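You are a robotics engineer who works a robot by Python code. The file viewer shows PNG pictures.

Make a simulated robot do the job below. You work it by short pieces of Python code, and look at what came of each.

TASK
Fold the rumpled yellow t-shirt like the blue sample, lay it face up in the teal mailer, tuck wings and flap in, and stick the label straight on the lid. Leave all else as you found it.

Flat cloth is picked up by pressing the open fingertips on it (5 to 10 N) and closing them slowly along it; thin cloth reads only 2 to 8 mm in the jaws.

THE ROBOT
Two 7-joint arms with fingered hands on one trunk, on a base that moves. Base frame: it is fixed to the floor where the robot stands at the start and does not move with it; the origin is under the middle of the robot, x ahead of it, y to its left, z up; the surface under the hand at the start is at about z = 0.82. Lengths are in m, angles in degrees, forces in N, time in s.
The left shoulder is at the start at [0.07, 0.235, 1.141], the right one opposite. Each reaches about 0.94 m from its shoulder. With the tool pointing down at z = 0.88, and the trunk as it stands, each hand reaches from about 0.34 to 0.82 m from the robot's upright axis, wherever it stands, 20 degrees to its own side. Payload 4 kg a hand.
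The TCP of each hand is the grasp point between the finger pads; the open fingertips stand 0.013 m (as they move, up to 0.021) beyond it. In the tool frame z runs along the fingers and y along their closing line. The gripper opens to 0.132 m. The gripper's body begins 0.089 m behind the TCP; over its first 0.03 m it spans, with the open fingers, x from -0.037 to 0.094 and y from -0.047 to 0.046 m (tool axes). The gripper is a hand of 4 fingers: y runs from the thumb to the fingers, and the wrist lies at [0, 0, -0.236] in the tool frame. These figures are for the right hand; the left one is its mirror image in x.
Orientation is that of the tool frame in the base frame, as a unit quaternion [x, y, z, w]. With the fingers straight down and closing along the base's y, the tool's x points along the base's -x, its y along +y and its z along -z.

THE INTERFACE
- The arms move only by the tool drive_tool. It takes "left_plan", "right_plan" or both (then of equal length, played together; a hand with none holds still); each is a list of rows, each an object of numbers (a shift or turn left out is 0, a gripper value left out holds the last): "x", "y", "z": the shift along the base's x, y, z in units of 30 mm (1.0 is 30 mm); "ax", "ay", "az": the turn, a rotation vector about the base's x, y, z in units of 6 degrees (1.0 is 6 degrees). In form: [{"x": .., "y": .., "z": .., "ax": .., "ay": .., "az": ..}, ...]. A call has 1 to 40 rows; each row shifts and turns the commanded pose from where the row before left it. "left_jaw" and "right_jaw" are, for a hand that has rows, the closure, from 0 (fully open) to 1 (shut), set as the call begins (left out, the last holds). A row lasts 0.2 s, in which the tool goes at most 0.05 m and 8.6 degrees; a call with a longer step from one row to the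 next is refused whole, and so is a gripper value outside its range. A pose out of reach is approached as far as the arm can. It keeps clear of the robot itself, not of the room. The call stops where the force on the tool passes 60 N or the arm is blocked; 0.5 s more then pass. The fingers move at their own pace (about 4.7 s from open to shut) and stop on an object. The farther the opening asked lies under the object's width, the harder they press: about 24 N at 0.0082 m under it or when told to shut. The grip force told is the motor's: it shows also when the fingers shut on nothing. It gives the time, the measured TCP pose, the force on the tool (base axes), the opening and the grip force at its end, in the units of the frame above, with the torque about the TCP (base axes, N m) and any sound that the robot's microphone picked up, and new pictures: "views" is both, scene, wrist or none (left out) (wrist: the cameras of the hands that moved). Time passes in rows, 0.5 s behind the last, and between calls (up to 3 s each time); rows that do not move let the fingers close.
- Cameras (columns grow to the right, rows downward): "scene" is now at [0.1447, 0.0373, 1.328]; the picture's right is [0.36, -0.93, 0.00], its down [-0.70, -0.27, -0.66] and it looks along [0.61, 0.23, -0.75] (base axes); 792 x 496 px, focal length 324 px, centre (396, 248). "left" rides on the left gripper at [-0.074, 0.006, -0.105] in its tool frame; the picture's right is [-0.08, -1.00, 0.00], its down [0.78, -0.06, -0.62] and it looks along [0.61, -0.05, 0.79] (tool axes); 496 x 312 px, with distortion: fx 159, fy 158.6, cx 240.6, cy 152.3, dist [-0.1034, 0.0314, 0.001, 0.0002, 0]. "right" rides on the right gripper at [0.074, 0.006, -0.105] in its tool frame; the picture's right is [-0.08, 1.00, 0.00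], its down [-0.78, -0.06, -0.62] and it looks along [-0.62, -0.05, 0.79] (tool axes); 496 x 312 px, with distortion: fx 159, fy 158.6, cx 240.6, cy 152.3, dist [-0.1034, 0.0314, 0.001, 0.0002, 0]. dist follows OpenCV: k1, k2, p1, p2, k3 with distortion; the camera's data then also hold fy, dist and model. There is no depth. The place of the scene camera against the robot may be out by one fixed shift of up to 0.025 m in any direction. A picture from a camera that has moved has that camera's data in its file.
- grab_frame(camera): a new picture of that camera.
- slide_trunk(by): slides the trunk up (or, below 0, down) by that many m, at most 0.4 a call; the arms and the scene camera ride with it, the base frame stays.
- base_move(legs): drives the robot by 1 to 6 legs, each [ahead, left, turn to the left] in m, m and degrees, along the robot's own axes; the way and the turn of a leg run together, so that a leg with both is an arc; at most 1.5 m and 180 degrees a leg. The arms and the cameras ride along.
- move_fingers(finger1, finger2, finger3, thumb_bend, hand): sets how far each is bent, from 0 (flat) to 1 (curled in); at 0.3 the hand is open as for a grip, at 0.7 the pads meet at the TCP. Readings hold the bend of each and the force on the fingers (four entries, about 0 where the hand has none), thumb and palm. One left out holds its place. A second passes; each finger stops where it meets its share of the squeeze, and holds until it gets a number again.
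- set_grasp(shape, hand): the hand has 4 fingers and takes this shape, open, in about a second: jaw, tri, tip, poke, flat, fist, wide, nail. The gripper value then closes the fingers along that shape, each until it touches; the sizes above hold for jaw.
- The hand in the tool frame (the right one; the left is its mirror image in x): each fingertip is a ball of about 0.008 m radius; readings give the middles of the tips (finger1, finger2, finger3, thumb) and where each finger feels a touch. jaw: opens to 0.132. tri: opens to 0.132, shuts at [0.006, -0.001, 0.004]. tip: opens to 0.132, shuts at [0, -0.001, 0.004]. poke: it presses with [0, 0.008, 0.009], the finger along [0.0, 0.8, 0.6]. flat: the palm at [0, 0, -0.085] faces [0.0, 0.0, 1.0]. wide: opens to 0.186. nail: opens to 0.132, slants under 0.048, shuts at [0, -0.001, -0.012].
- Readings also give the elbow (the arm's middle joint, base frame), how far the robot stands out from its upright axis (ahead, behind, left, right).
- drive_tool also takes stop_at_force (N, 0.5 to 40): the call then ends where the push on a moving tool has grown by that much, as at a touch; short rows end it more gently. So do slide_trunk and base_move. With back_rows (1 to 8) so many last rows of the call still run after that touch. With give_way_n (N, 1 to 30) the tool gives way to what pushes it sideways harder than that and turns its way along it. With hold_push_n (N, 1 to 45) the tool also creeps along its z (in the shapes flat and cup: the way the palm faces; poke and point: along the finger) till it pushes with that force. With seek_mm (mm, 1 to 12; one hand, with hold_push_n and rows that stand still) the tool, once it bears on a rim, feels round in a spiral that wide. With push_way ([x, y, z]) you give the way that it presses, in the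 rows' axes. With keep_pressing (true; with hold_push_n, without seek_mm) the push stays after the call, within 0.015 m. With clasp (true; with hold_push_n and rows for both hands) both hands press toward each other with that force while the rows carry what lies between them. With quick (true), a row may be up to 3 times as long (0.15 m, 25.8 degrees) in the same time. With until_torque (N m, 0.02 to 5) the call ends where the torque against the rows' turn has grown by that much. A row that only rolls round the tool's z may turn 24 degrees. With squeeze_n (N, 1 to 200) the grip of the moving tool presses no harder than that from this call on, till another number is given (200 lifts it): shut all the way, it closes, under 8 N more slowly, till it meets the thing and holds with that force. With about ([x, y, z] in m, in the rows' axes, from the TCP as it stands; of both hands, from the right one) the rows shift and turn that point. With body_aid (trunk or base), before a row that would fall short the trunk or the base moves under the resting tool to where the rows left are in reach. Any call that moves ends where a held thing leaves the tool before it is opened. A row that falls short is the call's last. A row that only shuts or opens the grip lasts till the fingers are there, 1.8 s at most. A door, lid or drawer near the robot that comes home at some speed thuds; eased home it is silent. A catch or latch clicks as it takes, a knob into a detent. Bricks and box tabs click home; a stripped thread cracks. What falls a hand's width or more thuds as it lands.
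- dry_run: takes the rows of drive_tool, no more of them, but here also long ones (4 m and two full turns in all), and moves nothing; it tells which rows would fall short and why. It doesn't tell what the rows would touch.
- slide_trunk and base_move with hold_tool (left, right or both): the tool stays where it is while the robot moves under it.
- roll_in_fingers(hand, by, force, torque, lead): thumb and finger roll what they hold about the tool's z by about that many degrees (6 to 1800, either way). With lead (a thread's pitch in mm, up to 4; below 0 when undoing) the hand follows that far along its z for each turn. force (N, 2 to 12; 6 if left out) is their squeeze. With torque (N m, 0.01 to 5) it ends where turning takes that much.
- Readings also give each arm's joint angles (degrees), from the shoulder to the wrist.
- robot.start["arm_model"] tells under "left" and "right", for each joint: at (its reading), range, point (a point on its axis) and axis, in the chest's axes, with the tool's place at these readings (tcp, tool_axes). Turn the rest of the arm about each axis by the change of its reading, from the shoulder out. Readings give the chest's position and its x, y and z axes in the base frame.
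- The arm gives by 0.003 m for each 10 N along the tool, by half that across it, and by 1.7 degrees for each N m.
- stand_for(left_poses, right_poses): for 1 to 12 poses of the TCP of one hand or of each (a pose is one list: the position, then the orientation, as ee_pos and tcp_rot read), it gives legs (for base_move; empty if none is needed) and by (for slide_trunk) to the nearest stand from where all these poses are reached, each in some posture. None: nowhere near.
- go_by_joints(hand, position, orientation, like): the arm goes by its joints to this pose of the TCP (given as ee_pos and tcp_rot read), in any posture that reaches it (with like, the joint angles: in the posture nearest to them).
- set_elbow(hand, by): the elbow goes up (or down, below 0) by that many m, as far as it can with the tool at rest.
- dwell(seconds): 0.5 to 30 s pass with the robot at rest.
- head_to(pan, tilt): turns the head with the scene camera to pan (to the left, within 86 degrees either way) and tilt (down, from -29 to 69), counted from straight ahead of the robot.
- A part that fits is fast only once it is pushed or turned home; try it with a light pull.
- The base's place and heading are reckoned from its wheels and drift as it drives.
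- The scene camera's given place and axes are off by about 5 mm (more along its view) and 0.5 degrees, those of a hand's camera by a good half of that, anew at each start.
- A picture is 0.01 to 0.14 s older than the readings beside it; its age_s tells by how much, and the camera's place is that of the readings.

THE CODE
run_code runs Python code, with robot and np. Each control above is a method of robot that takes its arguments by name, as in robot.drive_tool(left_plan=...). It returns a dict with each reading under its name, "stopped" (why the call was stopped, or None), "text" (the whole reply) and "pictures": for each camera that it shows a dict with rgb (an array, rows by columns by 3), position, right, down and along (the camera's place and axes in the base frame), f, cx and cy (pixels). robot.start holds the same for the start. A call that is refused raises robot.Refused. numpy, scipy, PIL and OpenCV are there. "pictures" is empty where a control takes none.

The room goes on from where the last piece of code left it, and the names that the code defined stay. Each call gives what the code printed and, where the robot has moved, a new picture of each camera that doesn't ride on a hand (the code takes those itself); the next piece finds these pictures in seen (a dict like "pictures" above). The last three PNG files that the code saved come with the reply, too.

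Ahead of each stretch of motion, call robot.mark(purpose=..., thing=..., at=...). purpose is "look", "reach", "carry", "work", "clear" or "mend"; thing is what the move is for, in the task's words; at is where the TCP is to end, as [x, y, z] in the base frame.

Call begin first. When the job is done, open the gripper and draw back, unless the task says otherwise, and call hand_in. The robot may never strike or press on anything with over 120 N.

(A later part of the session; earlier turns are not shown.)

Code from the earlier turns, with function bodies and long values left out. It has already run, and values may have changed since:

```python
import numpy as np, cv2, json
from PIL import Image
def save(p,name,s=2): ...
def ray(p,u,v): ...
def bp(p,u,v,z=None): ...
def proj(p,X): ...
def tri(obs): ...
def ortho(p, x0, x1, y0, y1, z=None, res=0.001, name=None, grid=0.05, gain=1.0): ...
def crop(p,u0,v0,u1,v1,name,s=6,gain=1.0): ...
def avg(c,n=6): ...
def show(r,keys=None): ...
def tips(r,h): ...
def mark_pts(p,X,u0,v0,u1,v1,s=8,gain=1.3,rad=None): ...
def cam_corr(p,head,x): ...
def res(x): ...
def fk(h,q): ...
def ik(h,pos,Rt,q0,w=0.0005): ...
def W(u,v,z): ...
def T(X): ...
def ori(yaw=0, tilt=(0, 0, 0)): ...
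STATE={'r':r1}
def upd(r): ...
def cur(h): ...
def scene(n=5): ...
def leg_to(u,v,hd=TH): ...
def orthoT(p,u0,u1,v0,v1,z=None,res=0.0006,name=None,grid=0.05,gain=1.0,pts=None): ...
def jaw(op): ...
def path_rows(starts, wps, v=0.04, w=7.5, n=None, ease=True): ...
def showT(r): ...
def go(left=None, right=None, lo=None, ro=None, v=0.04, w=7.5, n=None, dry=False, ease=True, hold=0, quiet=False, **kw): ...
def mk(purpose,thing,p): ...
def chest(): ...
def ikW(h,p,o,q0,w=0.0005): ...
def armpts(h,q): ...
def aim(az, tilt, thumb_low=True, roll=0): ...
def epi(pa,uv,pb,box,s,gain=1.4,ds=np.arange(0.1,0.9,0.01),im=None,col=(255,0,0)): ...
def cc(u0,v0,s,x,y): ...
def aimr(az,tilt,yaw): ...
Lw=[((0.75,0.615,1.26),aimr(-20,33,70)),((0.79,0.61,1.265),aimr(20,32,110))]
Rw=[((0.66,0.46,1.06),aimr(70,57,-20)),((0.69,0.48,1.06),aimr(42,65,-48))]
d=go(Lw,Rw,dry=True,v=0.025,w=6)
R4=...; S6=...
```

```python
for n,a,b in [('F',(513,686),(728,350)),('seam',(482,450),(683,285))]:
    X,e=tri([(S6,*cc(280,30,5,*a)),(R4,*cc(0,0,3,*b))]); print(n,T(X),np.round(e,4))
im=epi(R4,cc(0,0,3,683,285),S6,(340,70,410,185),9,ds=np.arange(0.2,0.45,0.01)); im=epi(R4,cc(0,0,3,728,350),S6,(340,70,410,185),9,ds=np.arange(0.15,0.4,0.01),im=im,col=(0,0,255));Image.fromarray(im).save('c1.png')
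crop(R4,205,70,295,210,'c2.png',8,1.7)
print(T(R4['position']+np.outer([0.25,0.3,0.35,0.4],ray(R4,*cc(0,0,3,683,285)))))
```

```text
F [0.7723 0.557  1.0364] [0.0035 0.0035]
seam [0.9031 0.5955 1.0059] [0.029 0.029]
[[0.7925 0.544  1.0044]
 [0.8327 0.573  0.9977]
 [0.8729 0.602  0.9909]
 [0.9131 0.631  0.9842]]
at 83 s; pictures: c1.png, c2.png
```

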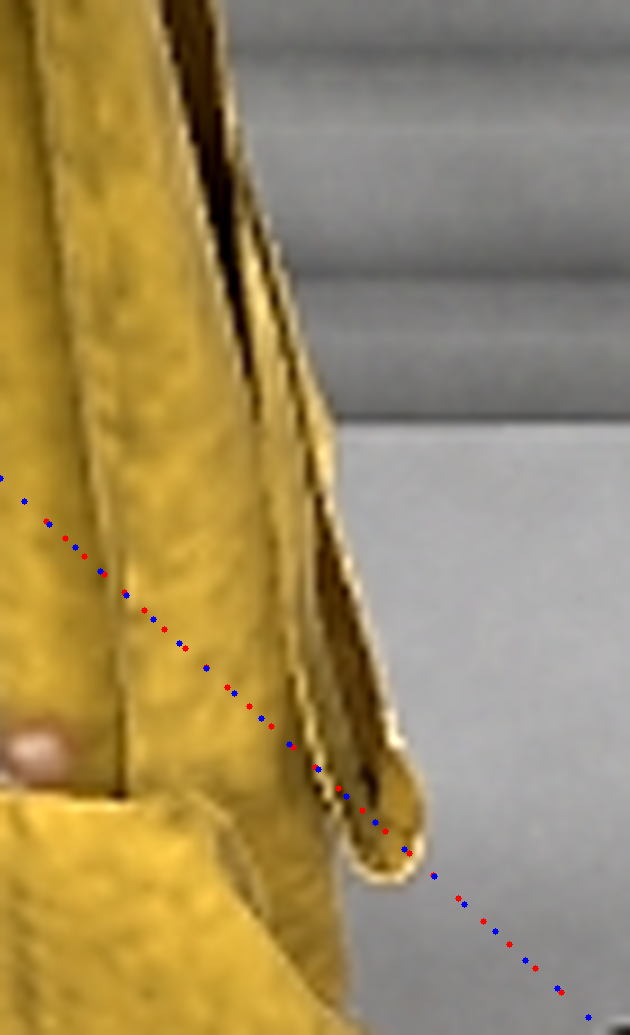

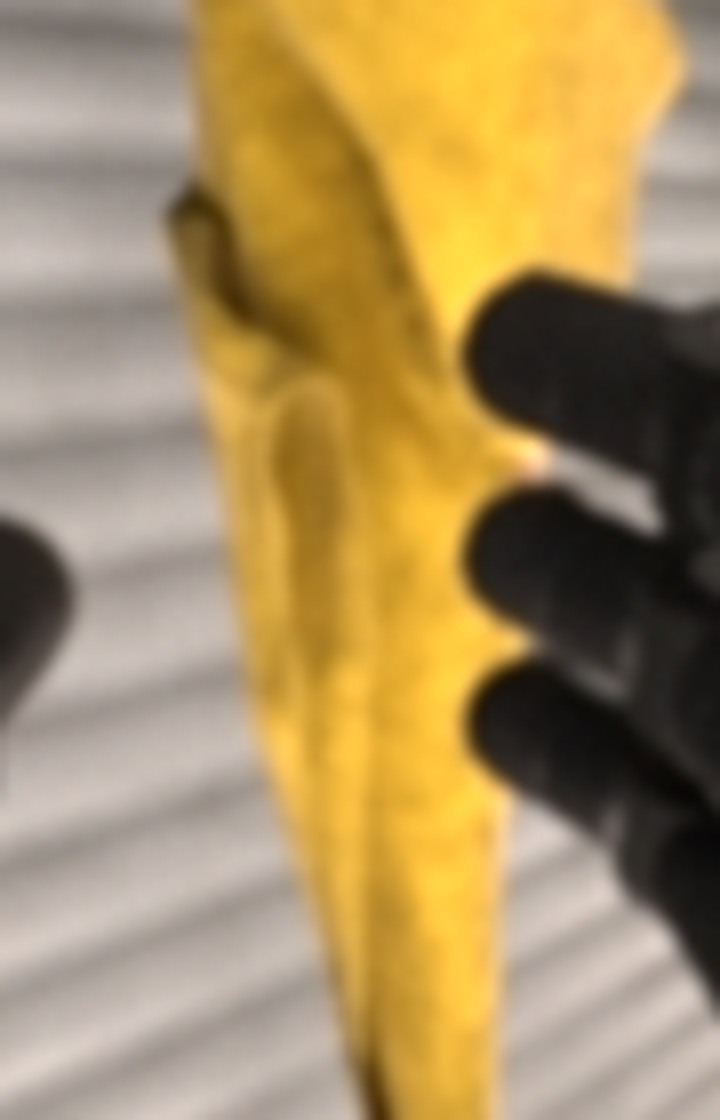

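```python
oR=aimr(35,68,-55); ah=np.array([np.cos(np.radians(35)),np.sin(np.radians(35)),0])
G=np.array([0.788,0.561,1.050])
mk('reach','second hem corner of the yellow t-shirt',G)
go(None,[(G-0.035*ah,oR)],v=0.025,ro=0.03,hold=1)
R5=avg('right',8); S7=scene(8)
crop(R5,170,50,320,210,'c2.png',6,1.7); crop(S7,330,100,450,230,'c1.png',8,1.3)
```

```text
t 84.5 stopped None
  left uvz [0.7905 0.6104 1.2646] F [-0.3  0.3 -0.7] op 0.0 gf 24.0 ff [0.0, 0.0, 0.0, 0.0, 0.0, 0.1] q [142, 8, -118, 99, -73, 17, 104]
  right uvz [0.7596 0.5415 1.0501] F [-0.2 -0.3 -0.3] op 0.03 gf 0.1 ff [0.0, 0.0, 0.1, 0.0, 0.0, 0.0] q [80, 46, -115, 127, 17, -48, -14]
  >> right joints allow a turn about the tool's z of: [200.0, -170.0]
at 85 s; pictures: scene, c2.png, c1.png
```

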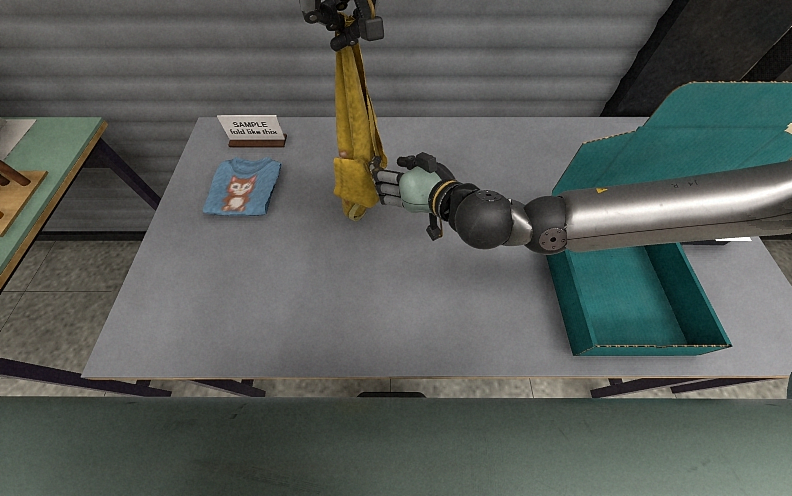

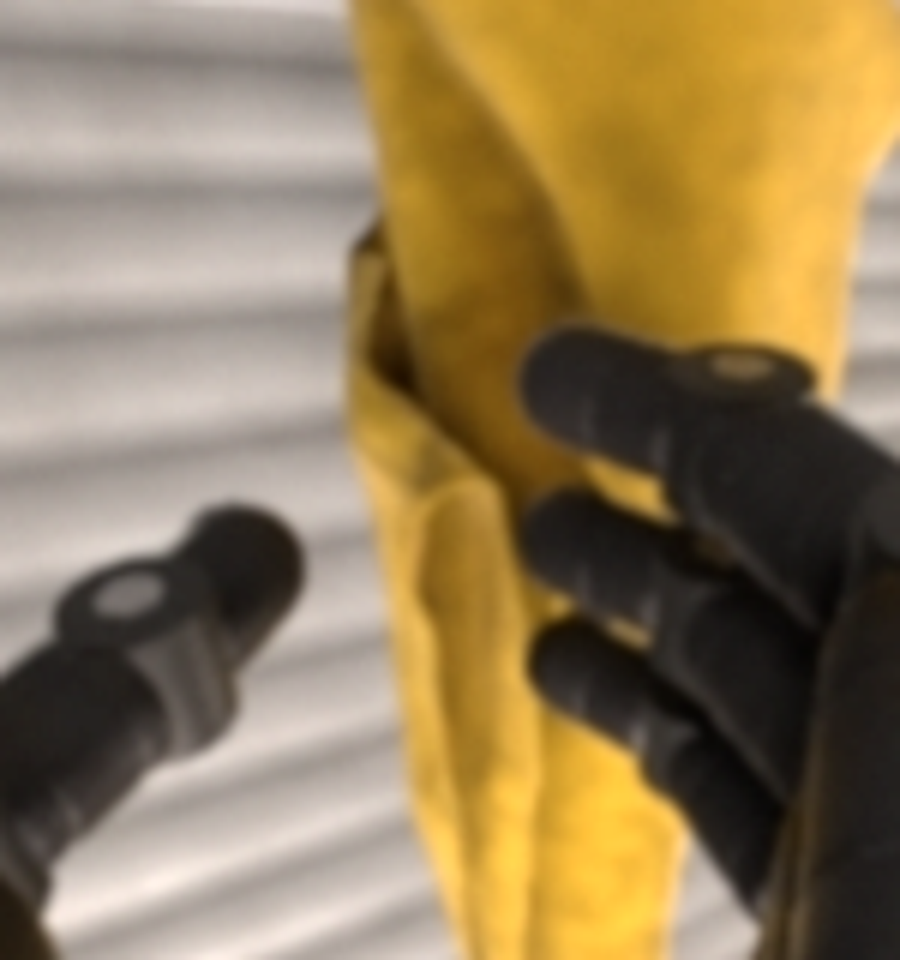

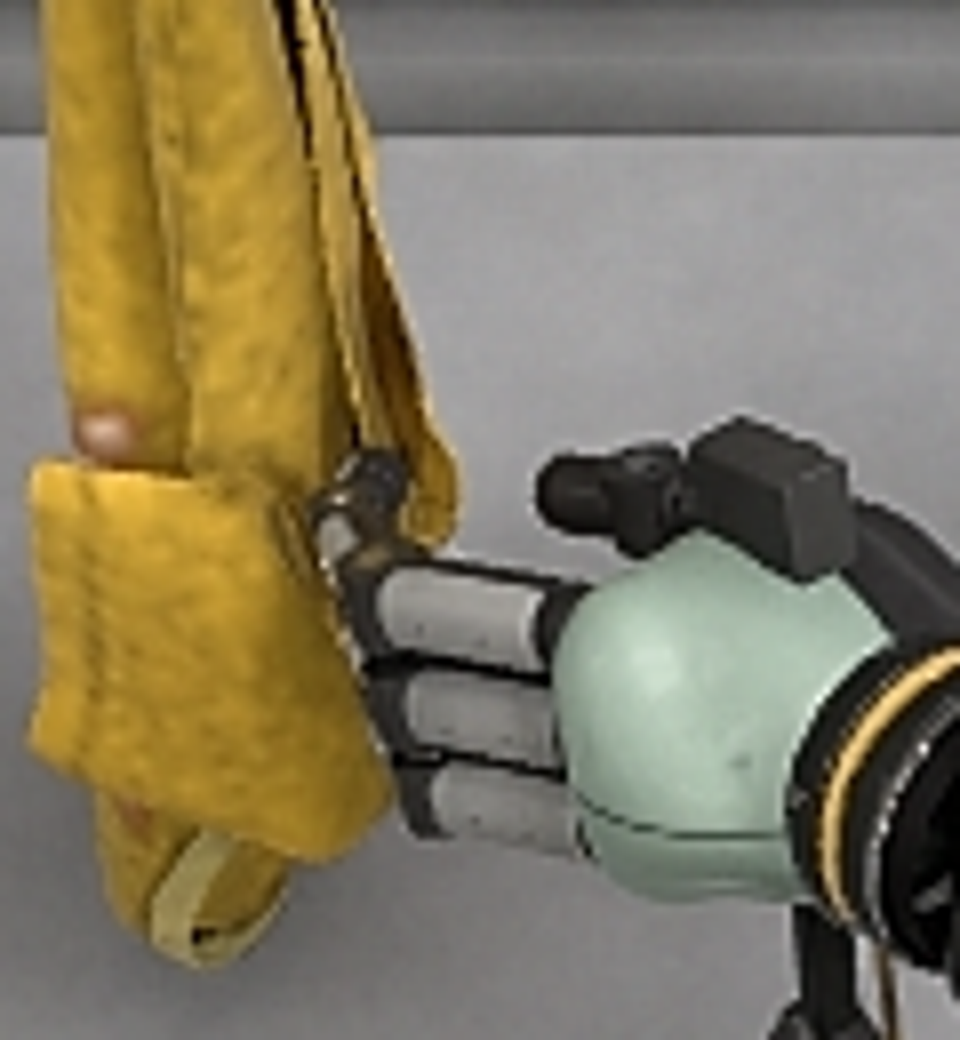

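```python
X,e=tri([(R4,*cc(205,70,8,310,380)),(R5,*cc(170,50,6,470,478))]); print(T(X),np.round(e,4))
X,e=tri([(S6,*cc(280,30,5,513,688)),(R4,*cc(205,70,8,310,380)),(R5,*cc(170,50,6,470,478))]); print(T(X),np.round(e,4))
X,e=tri([(S7,*cc(330,100,8,425,548)),(R5,*cc(170,50,6,470,478))]); print(T(X),np.round(e,4))
print(T(tips(STATE['r'],'right')))
```

```text
[0.7744 0.5583 1.0403] [0.0015 0.0015]
[0.769  0.5563 1.039 ] [0.004  0.0032 0.0015]
[0.7651 0.5562 1.0389] [0.0027 0.0027]
[[0.7439 0.5583 1.0268]
 [0.7505 0.564  1.0485]
 [0.7575 0.5678 1.0691]
 [0.7759 0.5236 1.0494]]
at 85 s; pictures: none, as the robot has not moved
```

```python
G=np.array([0.785,0.563,1.055])
mk('reach','second hem corner of the yellow t-shirt',G)
go(None,[(G,oR)],v=0.012)
Ra=avg('right',4)
r=upd(robot.drive_tool(right_plan=[{'x':0}]*5,right_jaw=1.0)); showT(r); print(r['right_fingertips'])
Rb=avg('right',4); S7=scene(4)
Image.fromarray(np.hstack([cv2.resize(np.clip(p['rgb'][40:220,160:330]*1.6,0,255).astype(np.uint8),None,fx=5,fy=5,interpolation=cv2.INTER_CUBIC) for p in (Ra,Rb)])).save('c2.png')
crop(S7,320,100,440,230,'c1.png',7,1.3)
```

```text
t 86.3 stopped None
  left uvz [0.7905 0.6104 1.2645] F [-0.3  0.3 -0.7] op 0.0 gf 24.4 ff [0.0, 0.0, 0.0, 0.0, 0.0, 0.0] q [142, 8, -118, 99, -73, 17, 104]
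  right uvz [0.7854 0.5631 1.0543] F [-0.2 -0.3 -0.2] op 0.03 gf 0.1 ff [0.0, 0.0, 0.0, 0.1, 0.1, 0.1] q [81, 42, -112, 122, 11, -47, -8]
  >> right joints allow a turn about the tool's z of: [240.0, -180.0]
t 89.8 stopped None
  left uvz [0.7905 0.6105 1.2646] F [-0.2  0.7 -0.5] op 0.0 gf 23.9 ff [0.0, 0.0, 0.1, 0.0, 0.1, 0.1] q [142, 8, -118, 99, -73, 17, 104]
  right uvz [0.7851 0.5631 1.0542] F [-0.3 -0.3 -0.1] op 0.0 gf 23.7 ff [0.1, 0.0, 0.0, 0.0, 0.0, 0.1] q [81, 42, -112, 122, 11, -47, -8]
  >> right joints allow a turn about the tool's z of: [240.0, -180.0]
[[0.0232, -0.0114, -0.0013], [-0.0002, 0.0107, 0.0092], [-0.0229, -0.0124, -0.0011], [-0.0002, 0.0033, -0.0005]]
at 91 s; pictures: scene, c2.png, c1.png
```

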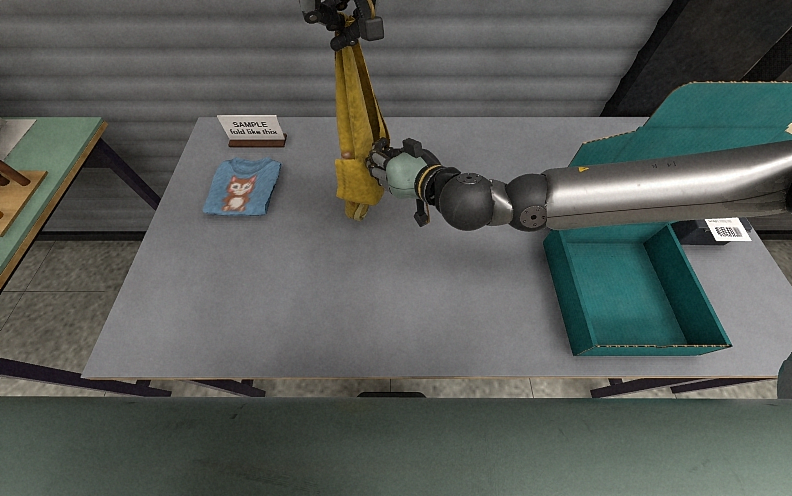

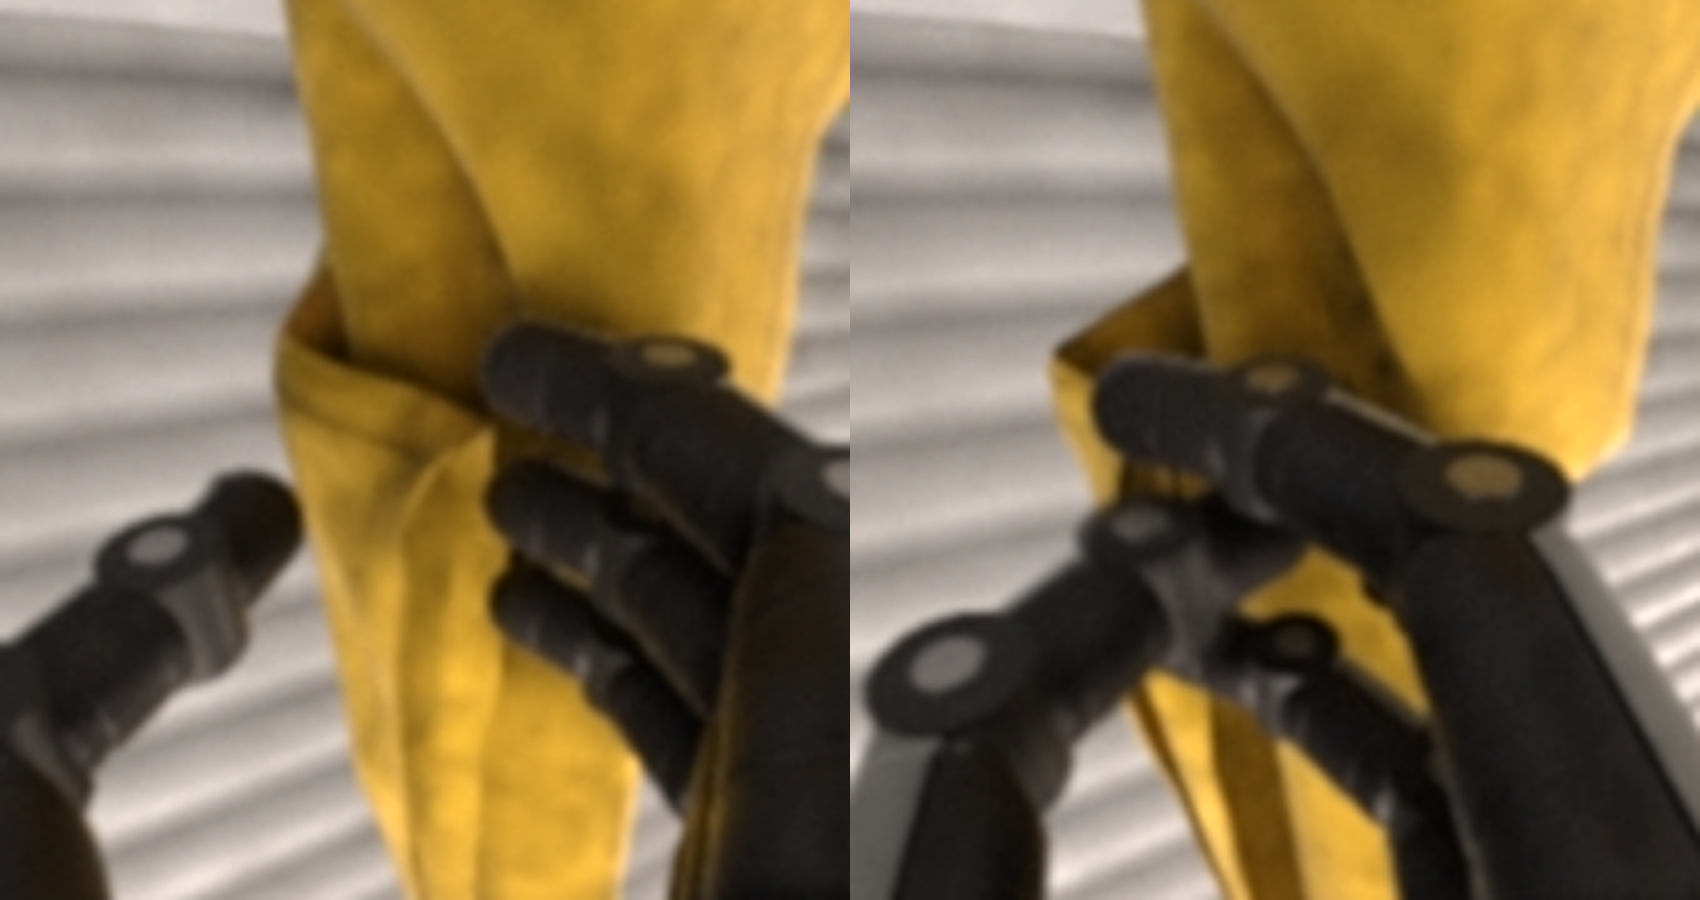

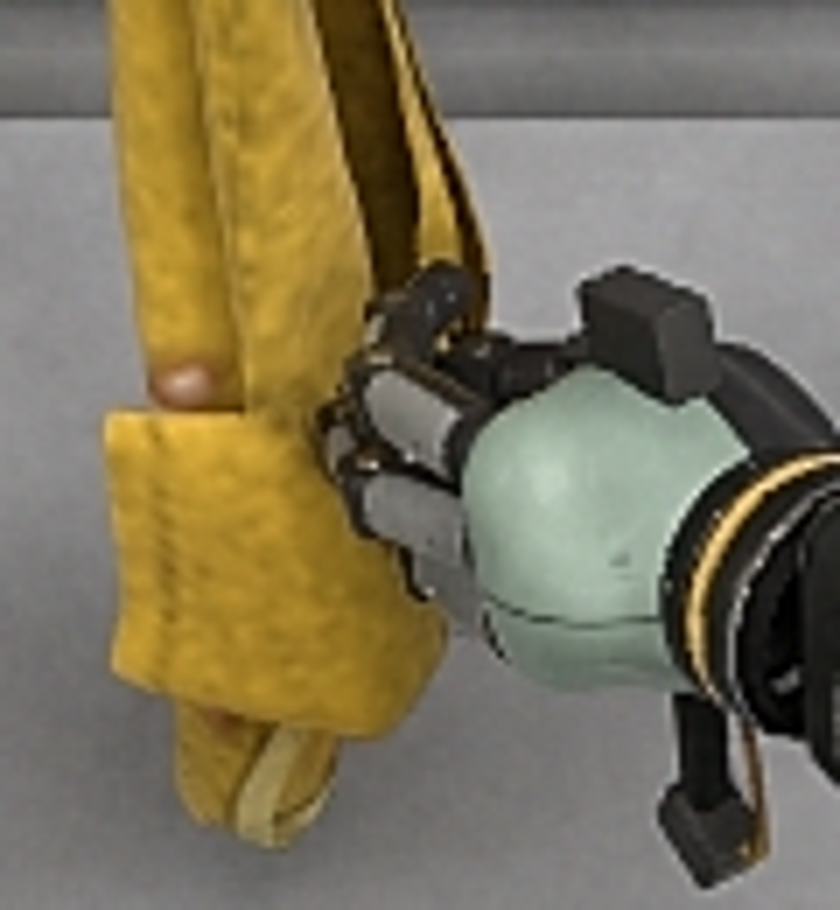

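```python
mk('work','hem of the yellow t-shirt',(0.79,0.515,1.07))
go(None,[((0.79,0.515,1.07),aimr(50,62,-40))],v=0.018)
Rb=avg('right',4); S7=scene(4)
crop(Rb,150,20,340,220,'c2.png',5,1.6)
crop(S7,320,60,460,230,'c1.png',6,1.3)
```

```text
t 92.3 stopped None
  left uvz [0.7907 0.6103 1.2646] F [-0.4  0.3 -0.7] op 0.0 gf 23.8 ff [0.0, 0.0, 0.0, 0.0, 0.0, 0.0] q [142, 8, -118, 99, -73, 17, 104]
  right uvz [0.7892 0.5143 1.0704] F [-0.2 -0.1 -0.3] op 0.0 gf 18.1 ff [0.1, 0.1, 0.0, 0.1, 0.1, 0.0] q [91, 53, -112, 120, -7, -19, -2]
  >> right joints allow a turn about the tool's z of: [180.0, -180.0]
at 93 s; pictures: scene, c2.png, c1.png
```

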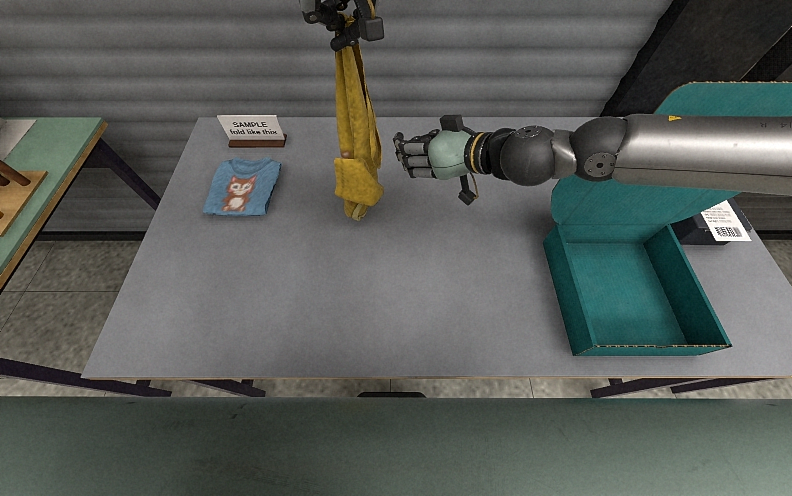

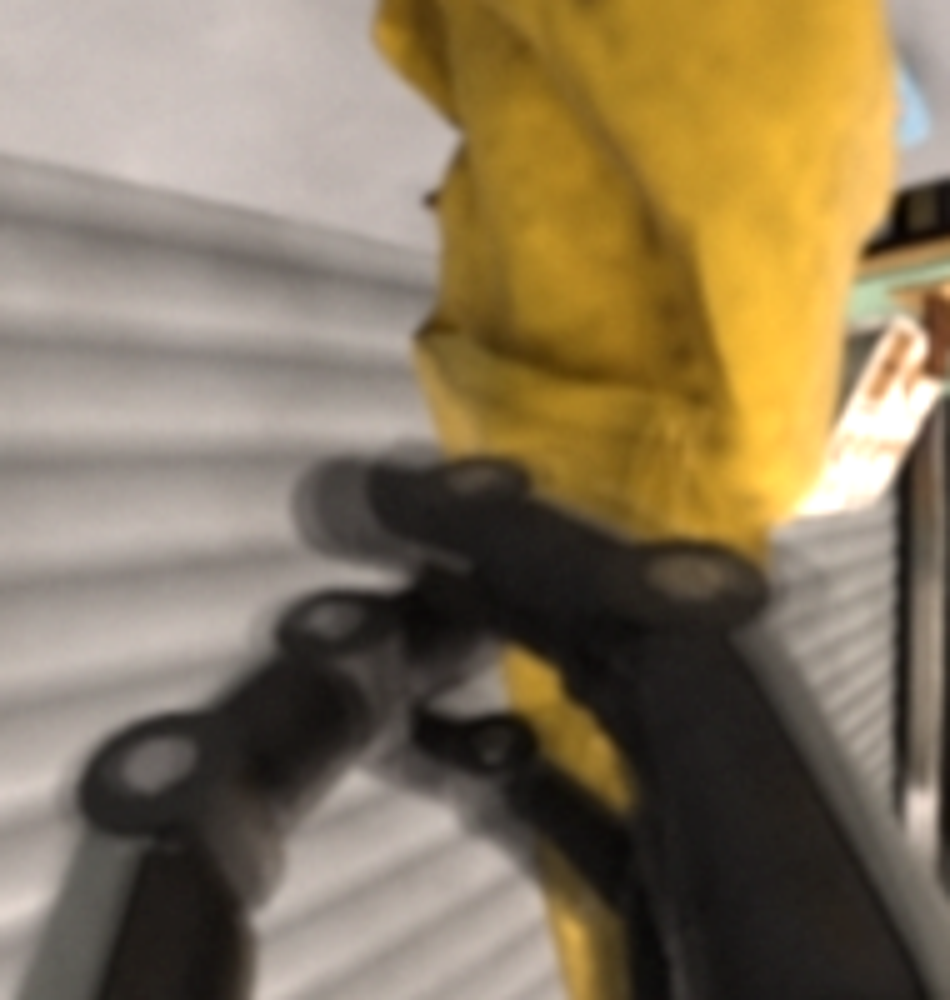

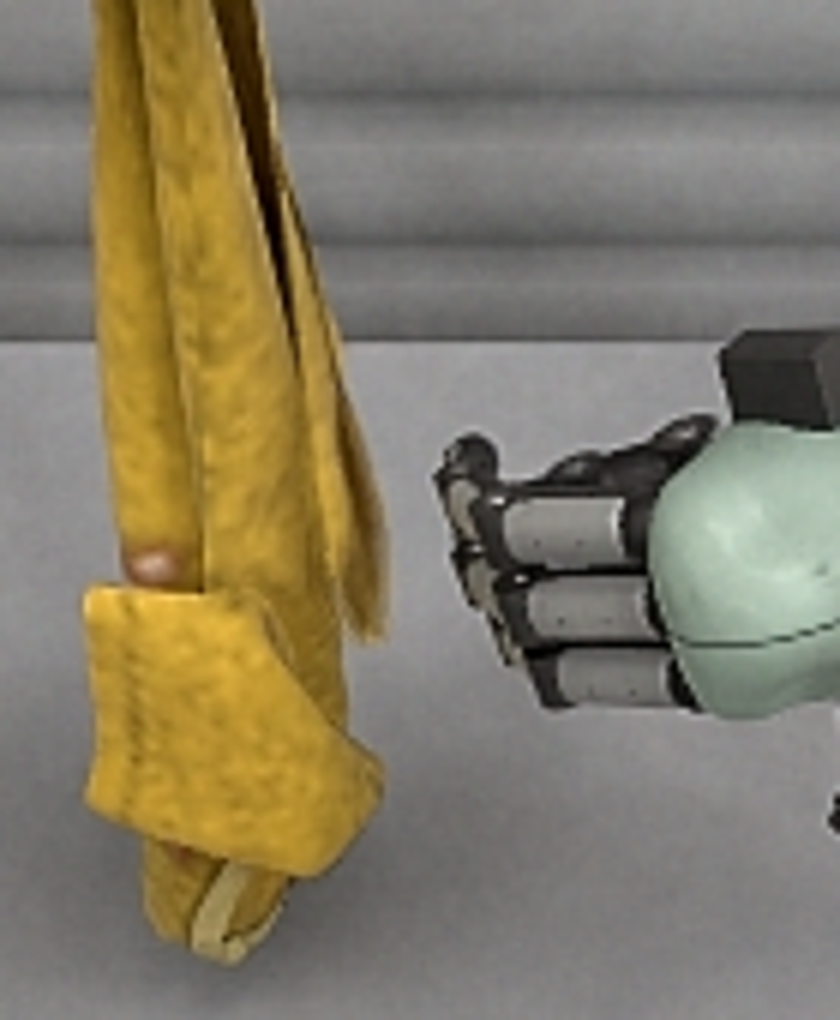

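```python
oR=aimr(28,70,-62)
mk('mend','second hem corner of the yellow t-shirt',(0.742,0.545,1.055))
go(None,[((0.76,0.52,1.062),aimr(40,66,-50)),((0.742,0.545,1.055),oR)],v=0.02,w=5,ro=0.042,hold=3)
R5=avg('right',8); S7=scene(8)
crop(R5,170,50,320,210,'c2.png',6,1.7); crop(S7,330,100,450,230,'c1.png',8,1.3)
print(T(tips(STATE['r'],'right')))
```

```text
t 95.4 stopped None
  left uvz [0.7907 0.6105 1.2647] F [-0.1  0.5 -0.5] op 0.0 gf 23.9 ff [0.1, 0.0, 0.0, 0.1, 0.1, 0.0] q [142, 8, -118, 99, -73, 17, 104]
  right uvz [0.7434 0.5455 1.0551] F [-0.2 -0.4 -0.1] op 0.0416 gf 0.1 ff [0.0, 0.1, 0.0, 0.1, 0.0, 0.0] q [73, 40, -116, 130, 40, -58, -32]
  >> right joints allow a turn about the tool's z of: [260.0, -160.0]
[[0.7282 0.5704 1.0316]
 [0.7337 0.5735 1.0527]
 [0.7405 0.5779 1.0761]
 [0.7617 0.5196 1.0543]]
at 95 s; pictures: scene, c2.png, c1.png
```

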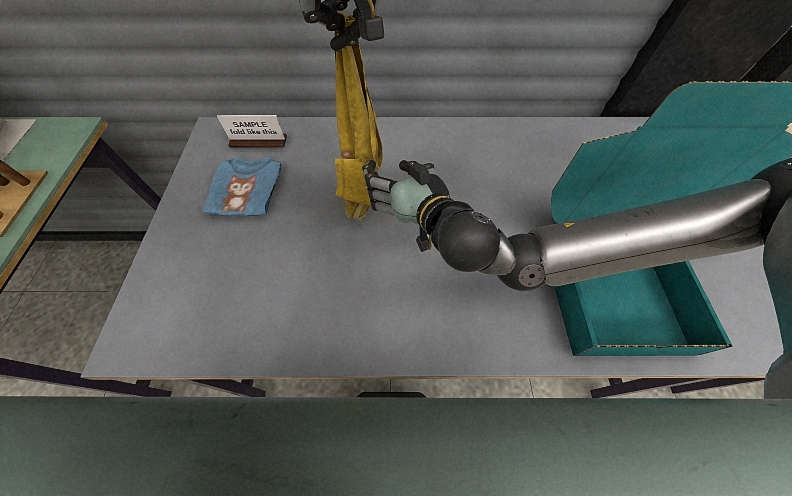

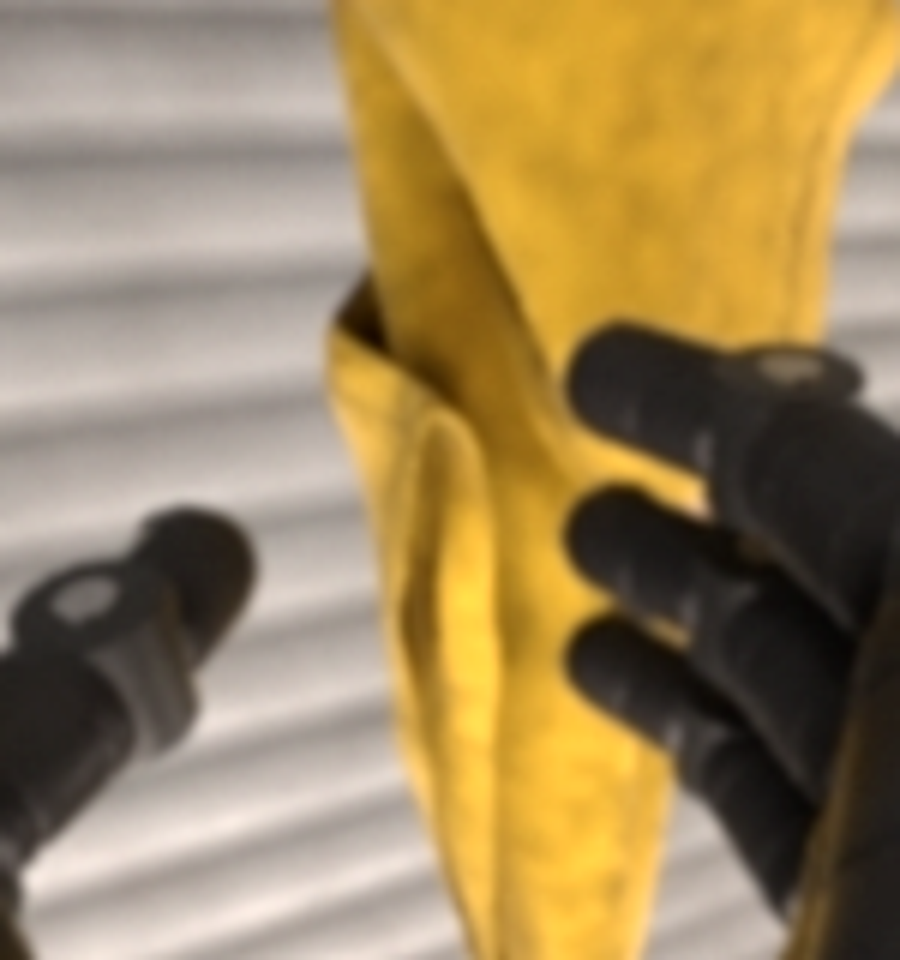

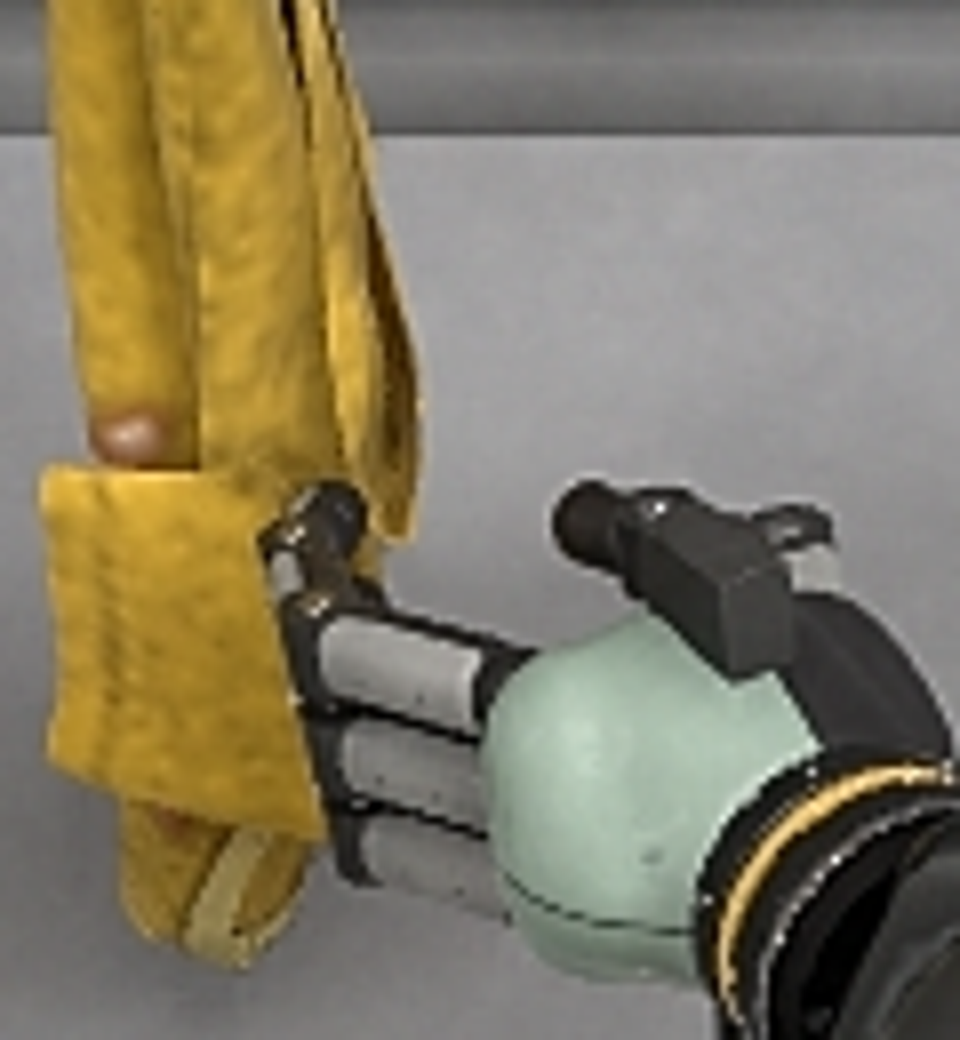

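```python
X,e=tri([(S7,*cc(330,100,8,398,540)),(R5,*cc(170,50,6,440,412))]); print(T(X),np.round(e,4))
F=T(X); p,o=cur('right'); print('tool',o.inv().apply(X-p))
for pp,nm in ((S7,'S'),(R5,'R')): print(nm,proj(pp,tips(STATE['r'],'right')))
print(cc(330,100,8,590,522),cc(330,100,8,335,512),cc(170,50,6,195,562),cc(170,50,6,622,535),cc(170,50,6,625,382))
```

```text
[0.7682 0.5635 1.0369] [0.0018 0.0018]
tool [0.0068 0.0043 0.0346]
S [[375.5749 184.5793]
 [373.4232 174.3764]
 [370.4097 162.1462]
 [403.4311 162.7607]]
R [[276.9801 112.5136]
 [275.9006 137.8794]
 [275.1    160.6538]
 [203.3905 144.4651]]
(403.25, 164.75) (371.375, 163.5) (202.0, 143.16666666666669) (273.1666666666667, 138.66666666666669) (273.6666666666667, 113.16666666666666)
at 95 s; pictures: none, as the robot has not moved
```

```python
G=np.array([0.793,0.574,1.056])
mk('mend','second hem corner of the yellow t-shirt',G)
go(None,[(G,oR)],v=0.012)
Ra=avg('right',4); S7=scene(4)
crop(Ra,160,40,330,220,'c2.png',5,1.7); crop(S7,330,100,450,230,'c1.png',8,1.3)
```

```text
t 97.5 stopped None
  left uvz [0.7905 0.6105 1.2647] F [ 0.   0.4 -0.4] op 0.0 gf 23.8 ff [0.1, 0.0, 0.1, 0.1, 0.0, 0.0] q [142, 8, -118, 99, -73, 17, 104]
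  right uvz [0.792  0.5746 1.0558] F [-0.2 -0.2 -0.2] op 0.0416 gf 0.0 ff [0.0, 0.1, 0.0, 0.0, 0.0, 0.1] q [74, 37, -108, 121, 20, -57, -16]
  >> right joints allow a turn about the tool's z of: [260.0, -200.0]
at 98 s; pictures: scene, c2.png, c1.png
```

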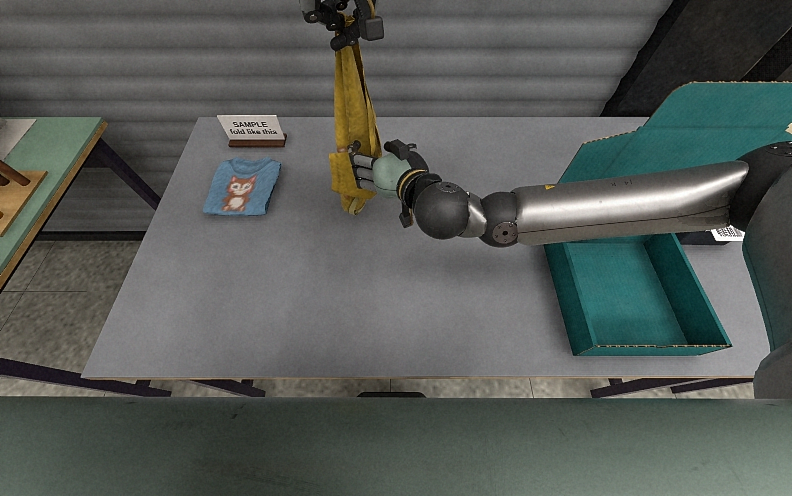

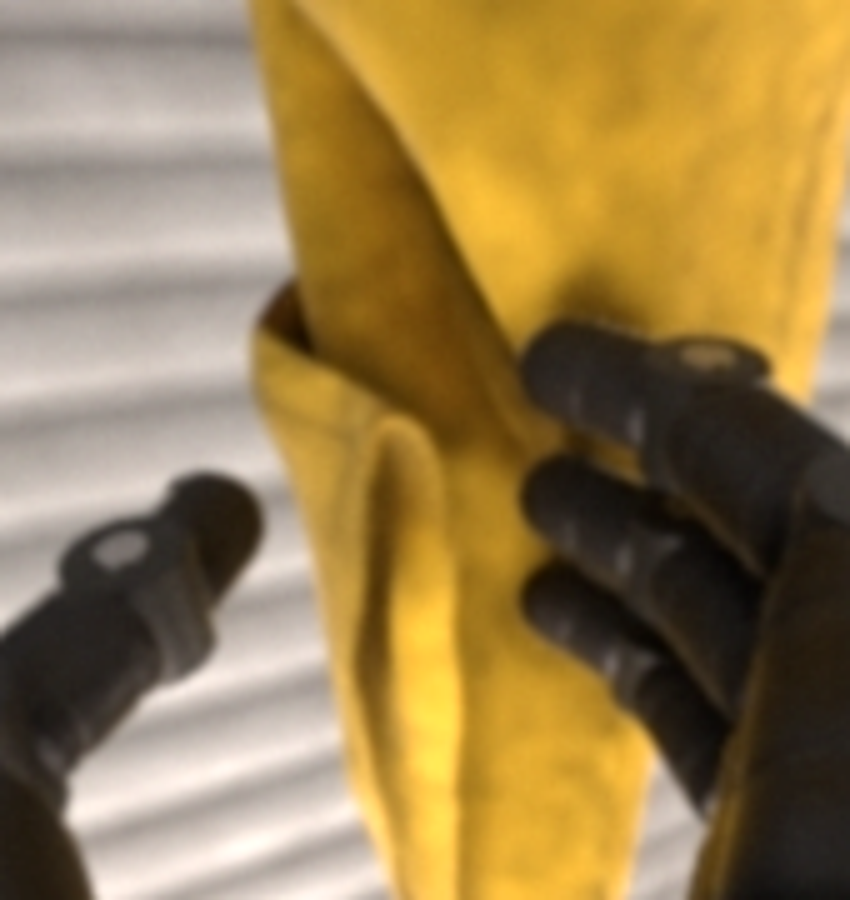

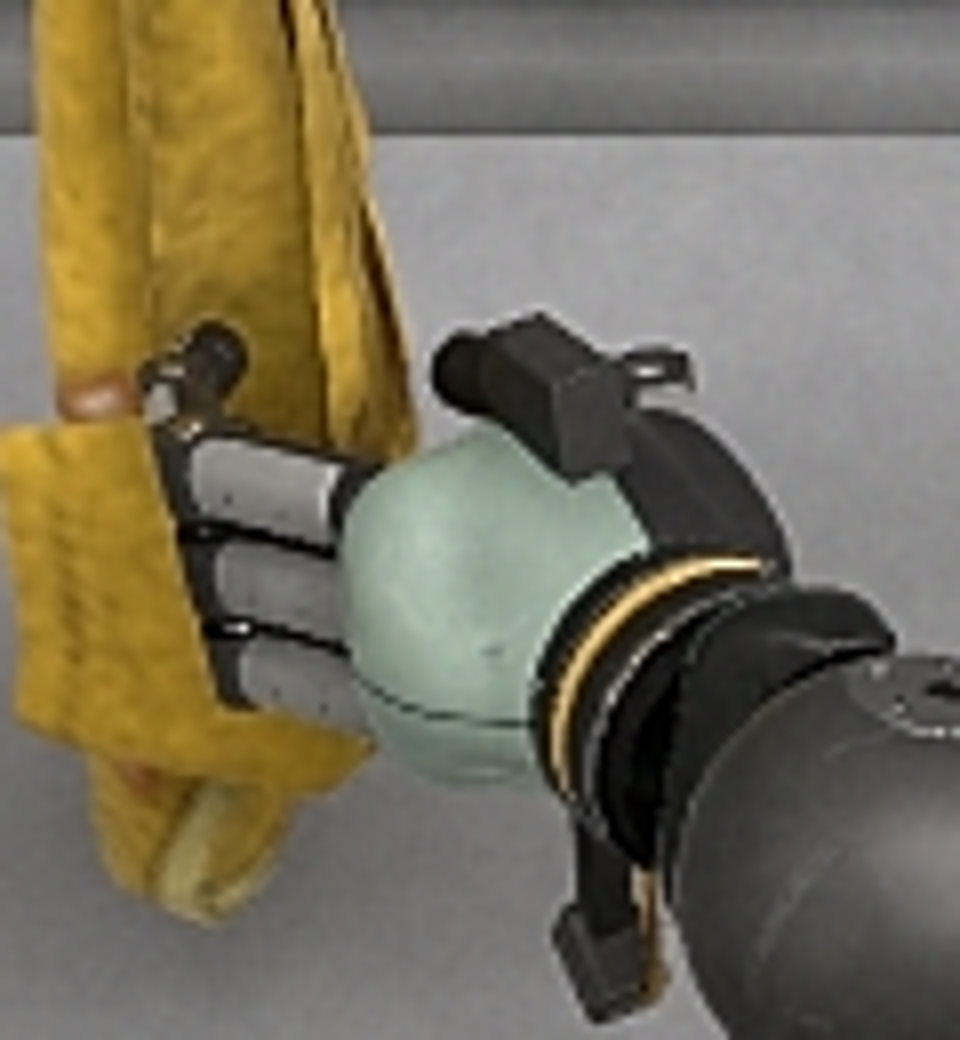

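```python
r=go(None,[(G+[0.012,0.002,0.0],oR)],n=4,hold=6,ro=0.0); print(r['right_fingertips'])
Ra=avg('right',4); S7=scene(4)
crop(Ra,160,40,330,220,'c2.png',5,1.7); crop(S7,330,100,450,230,'c1.png',8,1.3)
```

```text
t 100.7 stopped None
  left uvz [0.7906 0.6106 1.2646] F [-0.1  0.3 -1. ] op 0.0 gf 24.1 ff [0.1, 0.1, 0.0, 0.0, 0.1, 0.0] q [142, 8, -118, 99, -73, 17, 104]
  right uvz [0.8051 0.5758 1.0563] F [-0.4 -0.2 -0.1] op 0.0 gf 24.5 ff [0.1, 0.1, 0.1, 0.0, 0.0, 0.0] q [75, 36, -107, 119, 16, -56, -13]
  >> right joints allow a turn about the tool's z of: [260.0, -200.0]
[[0.0229, -0.001, 0.0041], [0.0003, 0.0088, 0.0083], [-0.0219, 0.0, 0.0039], [0.0004, -0.0082, 0.0047]]
at 102 s; pictures: scene, c2.png, c1.png
```

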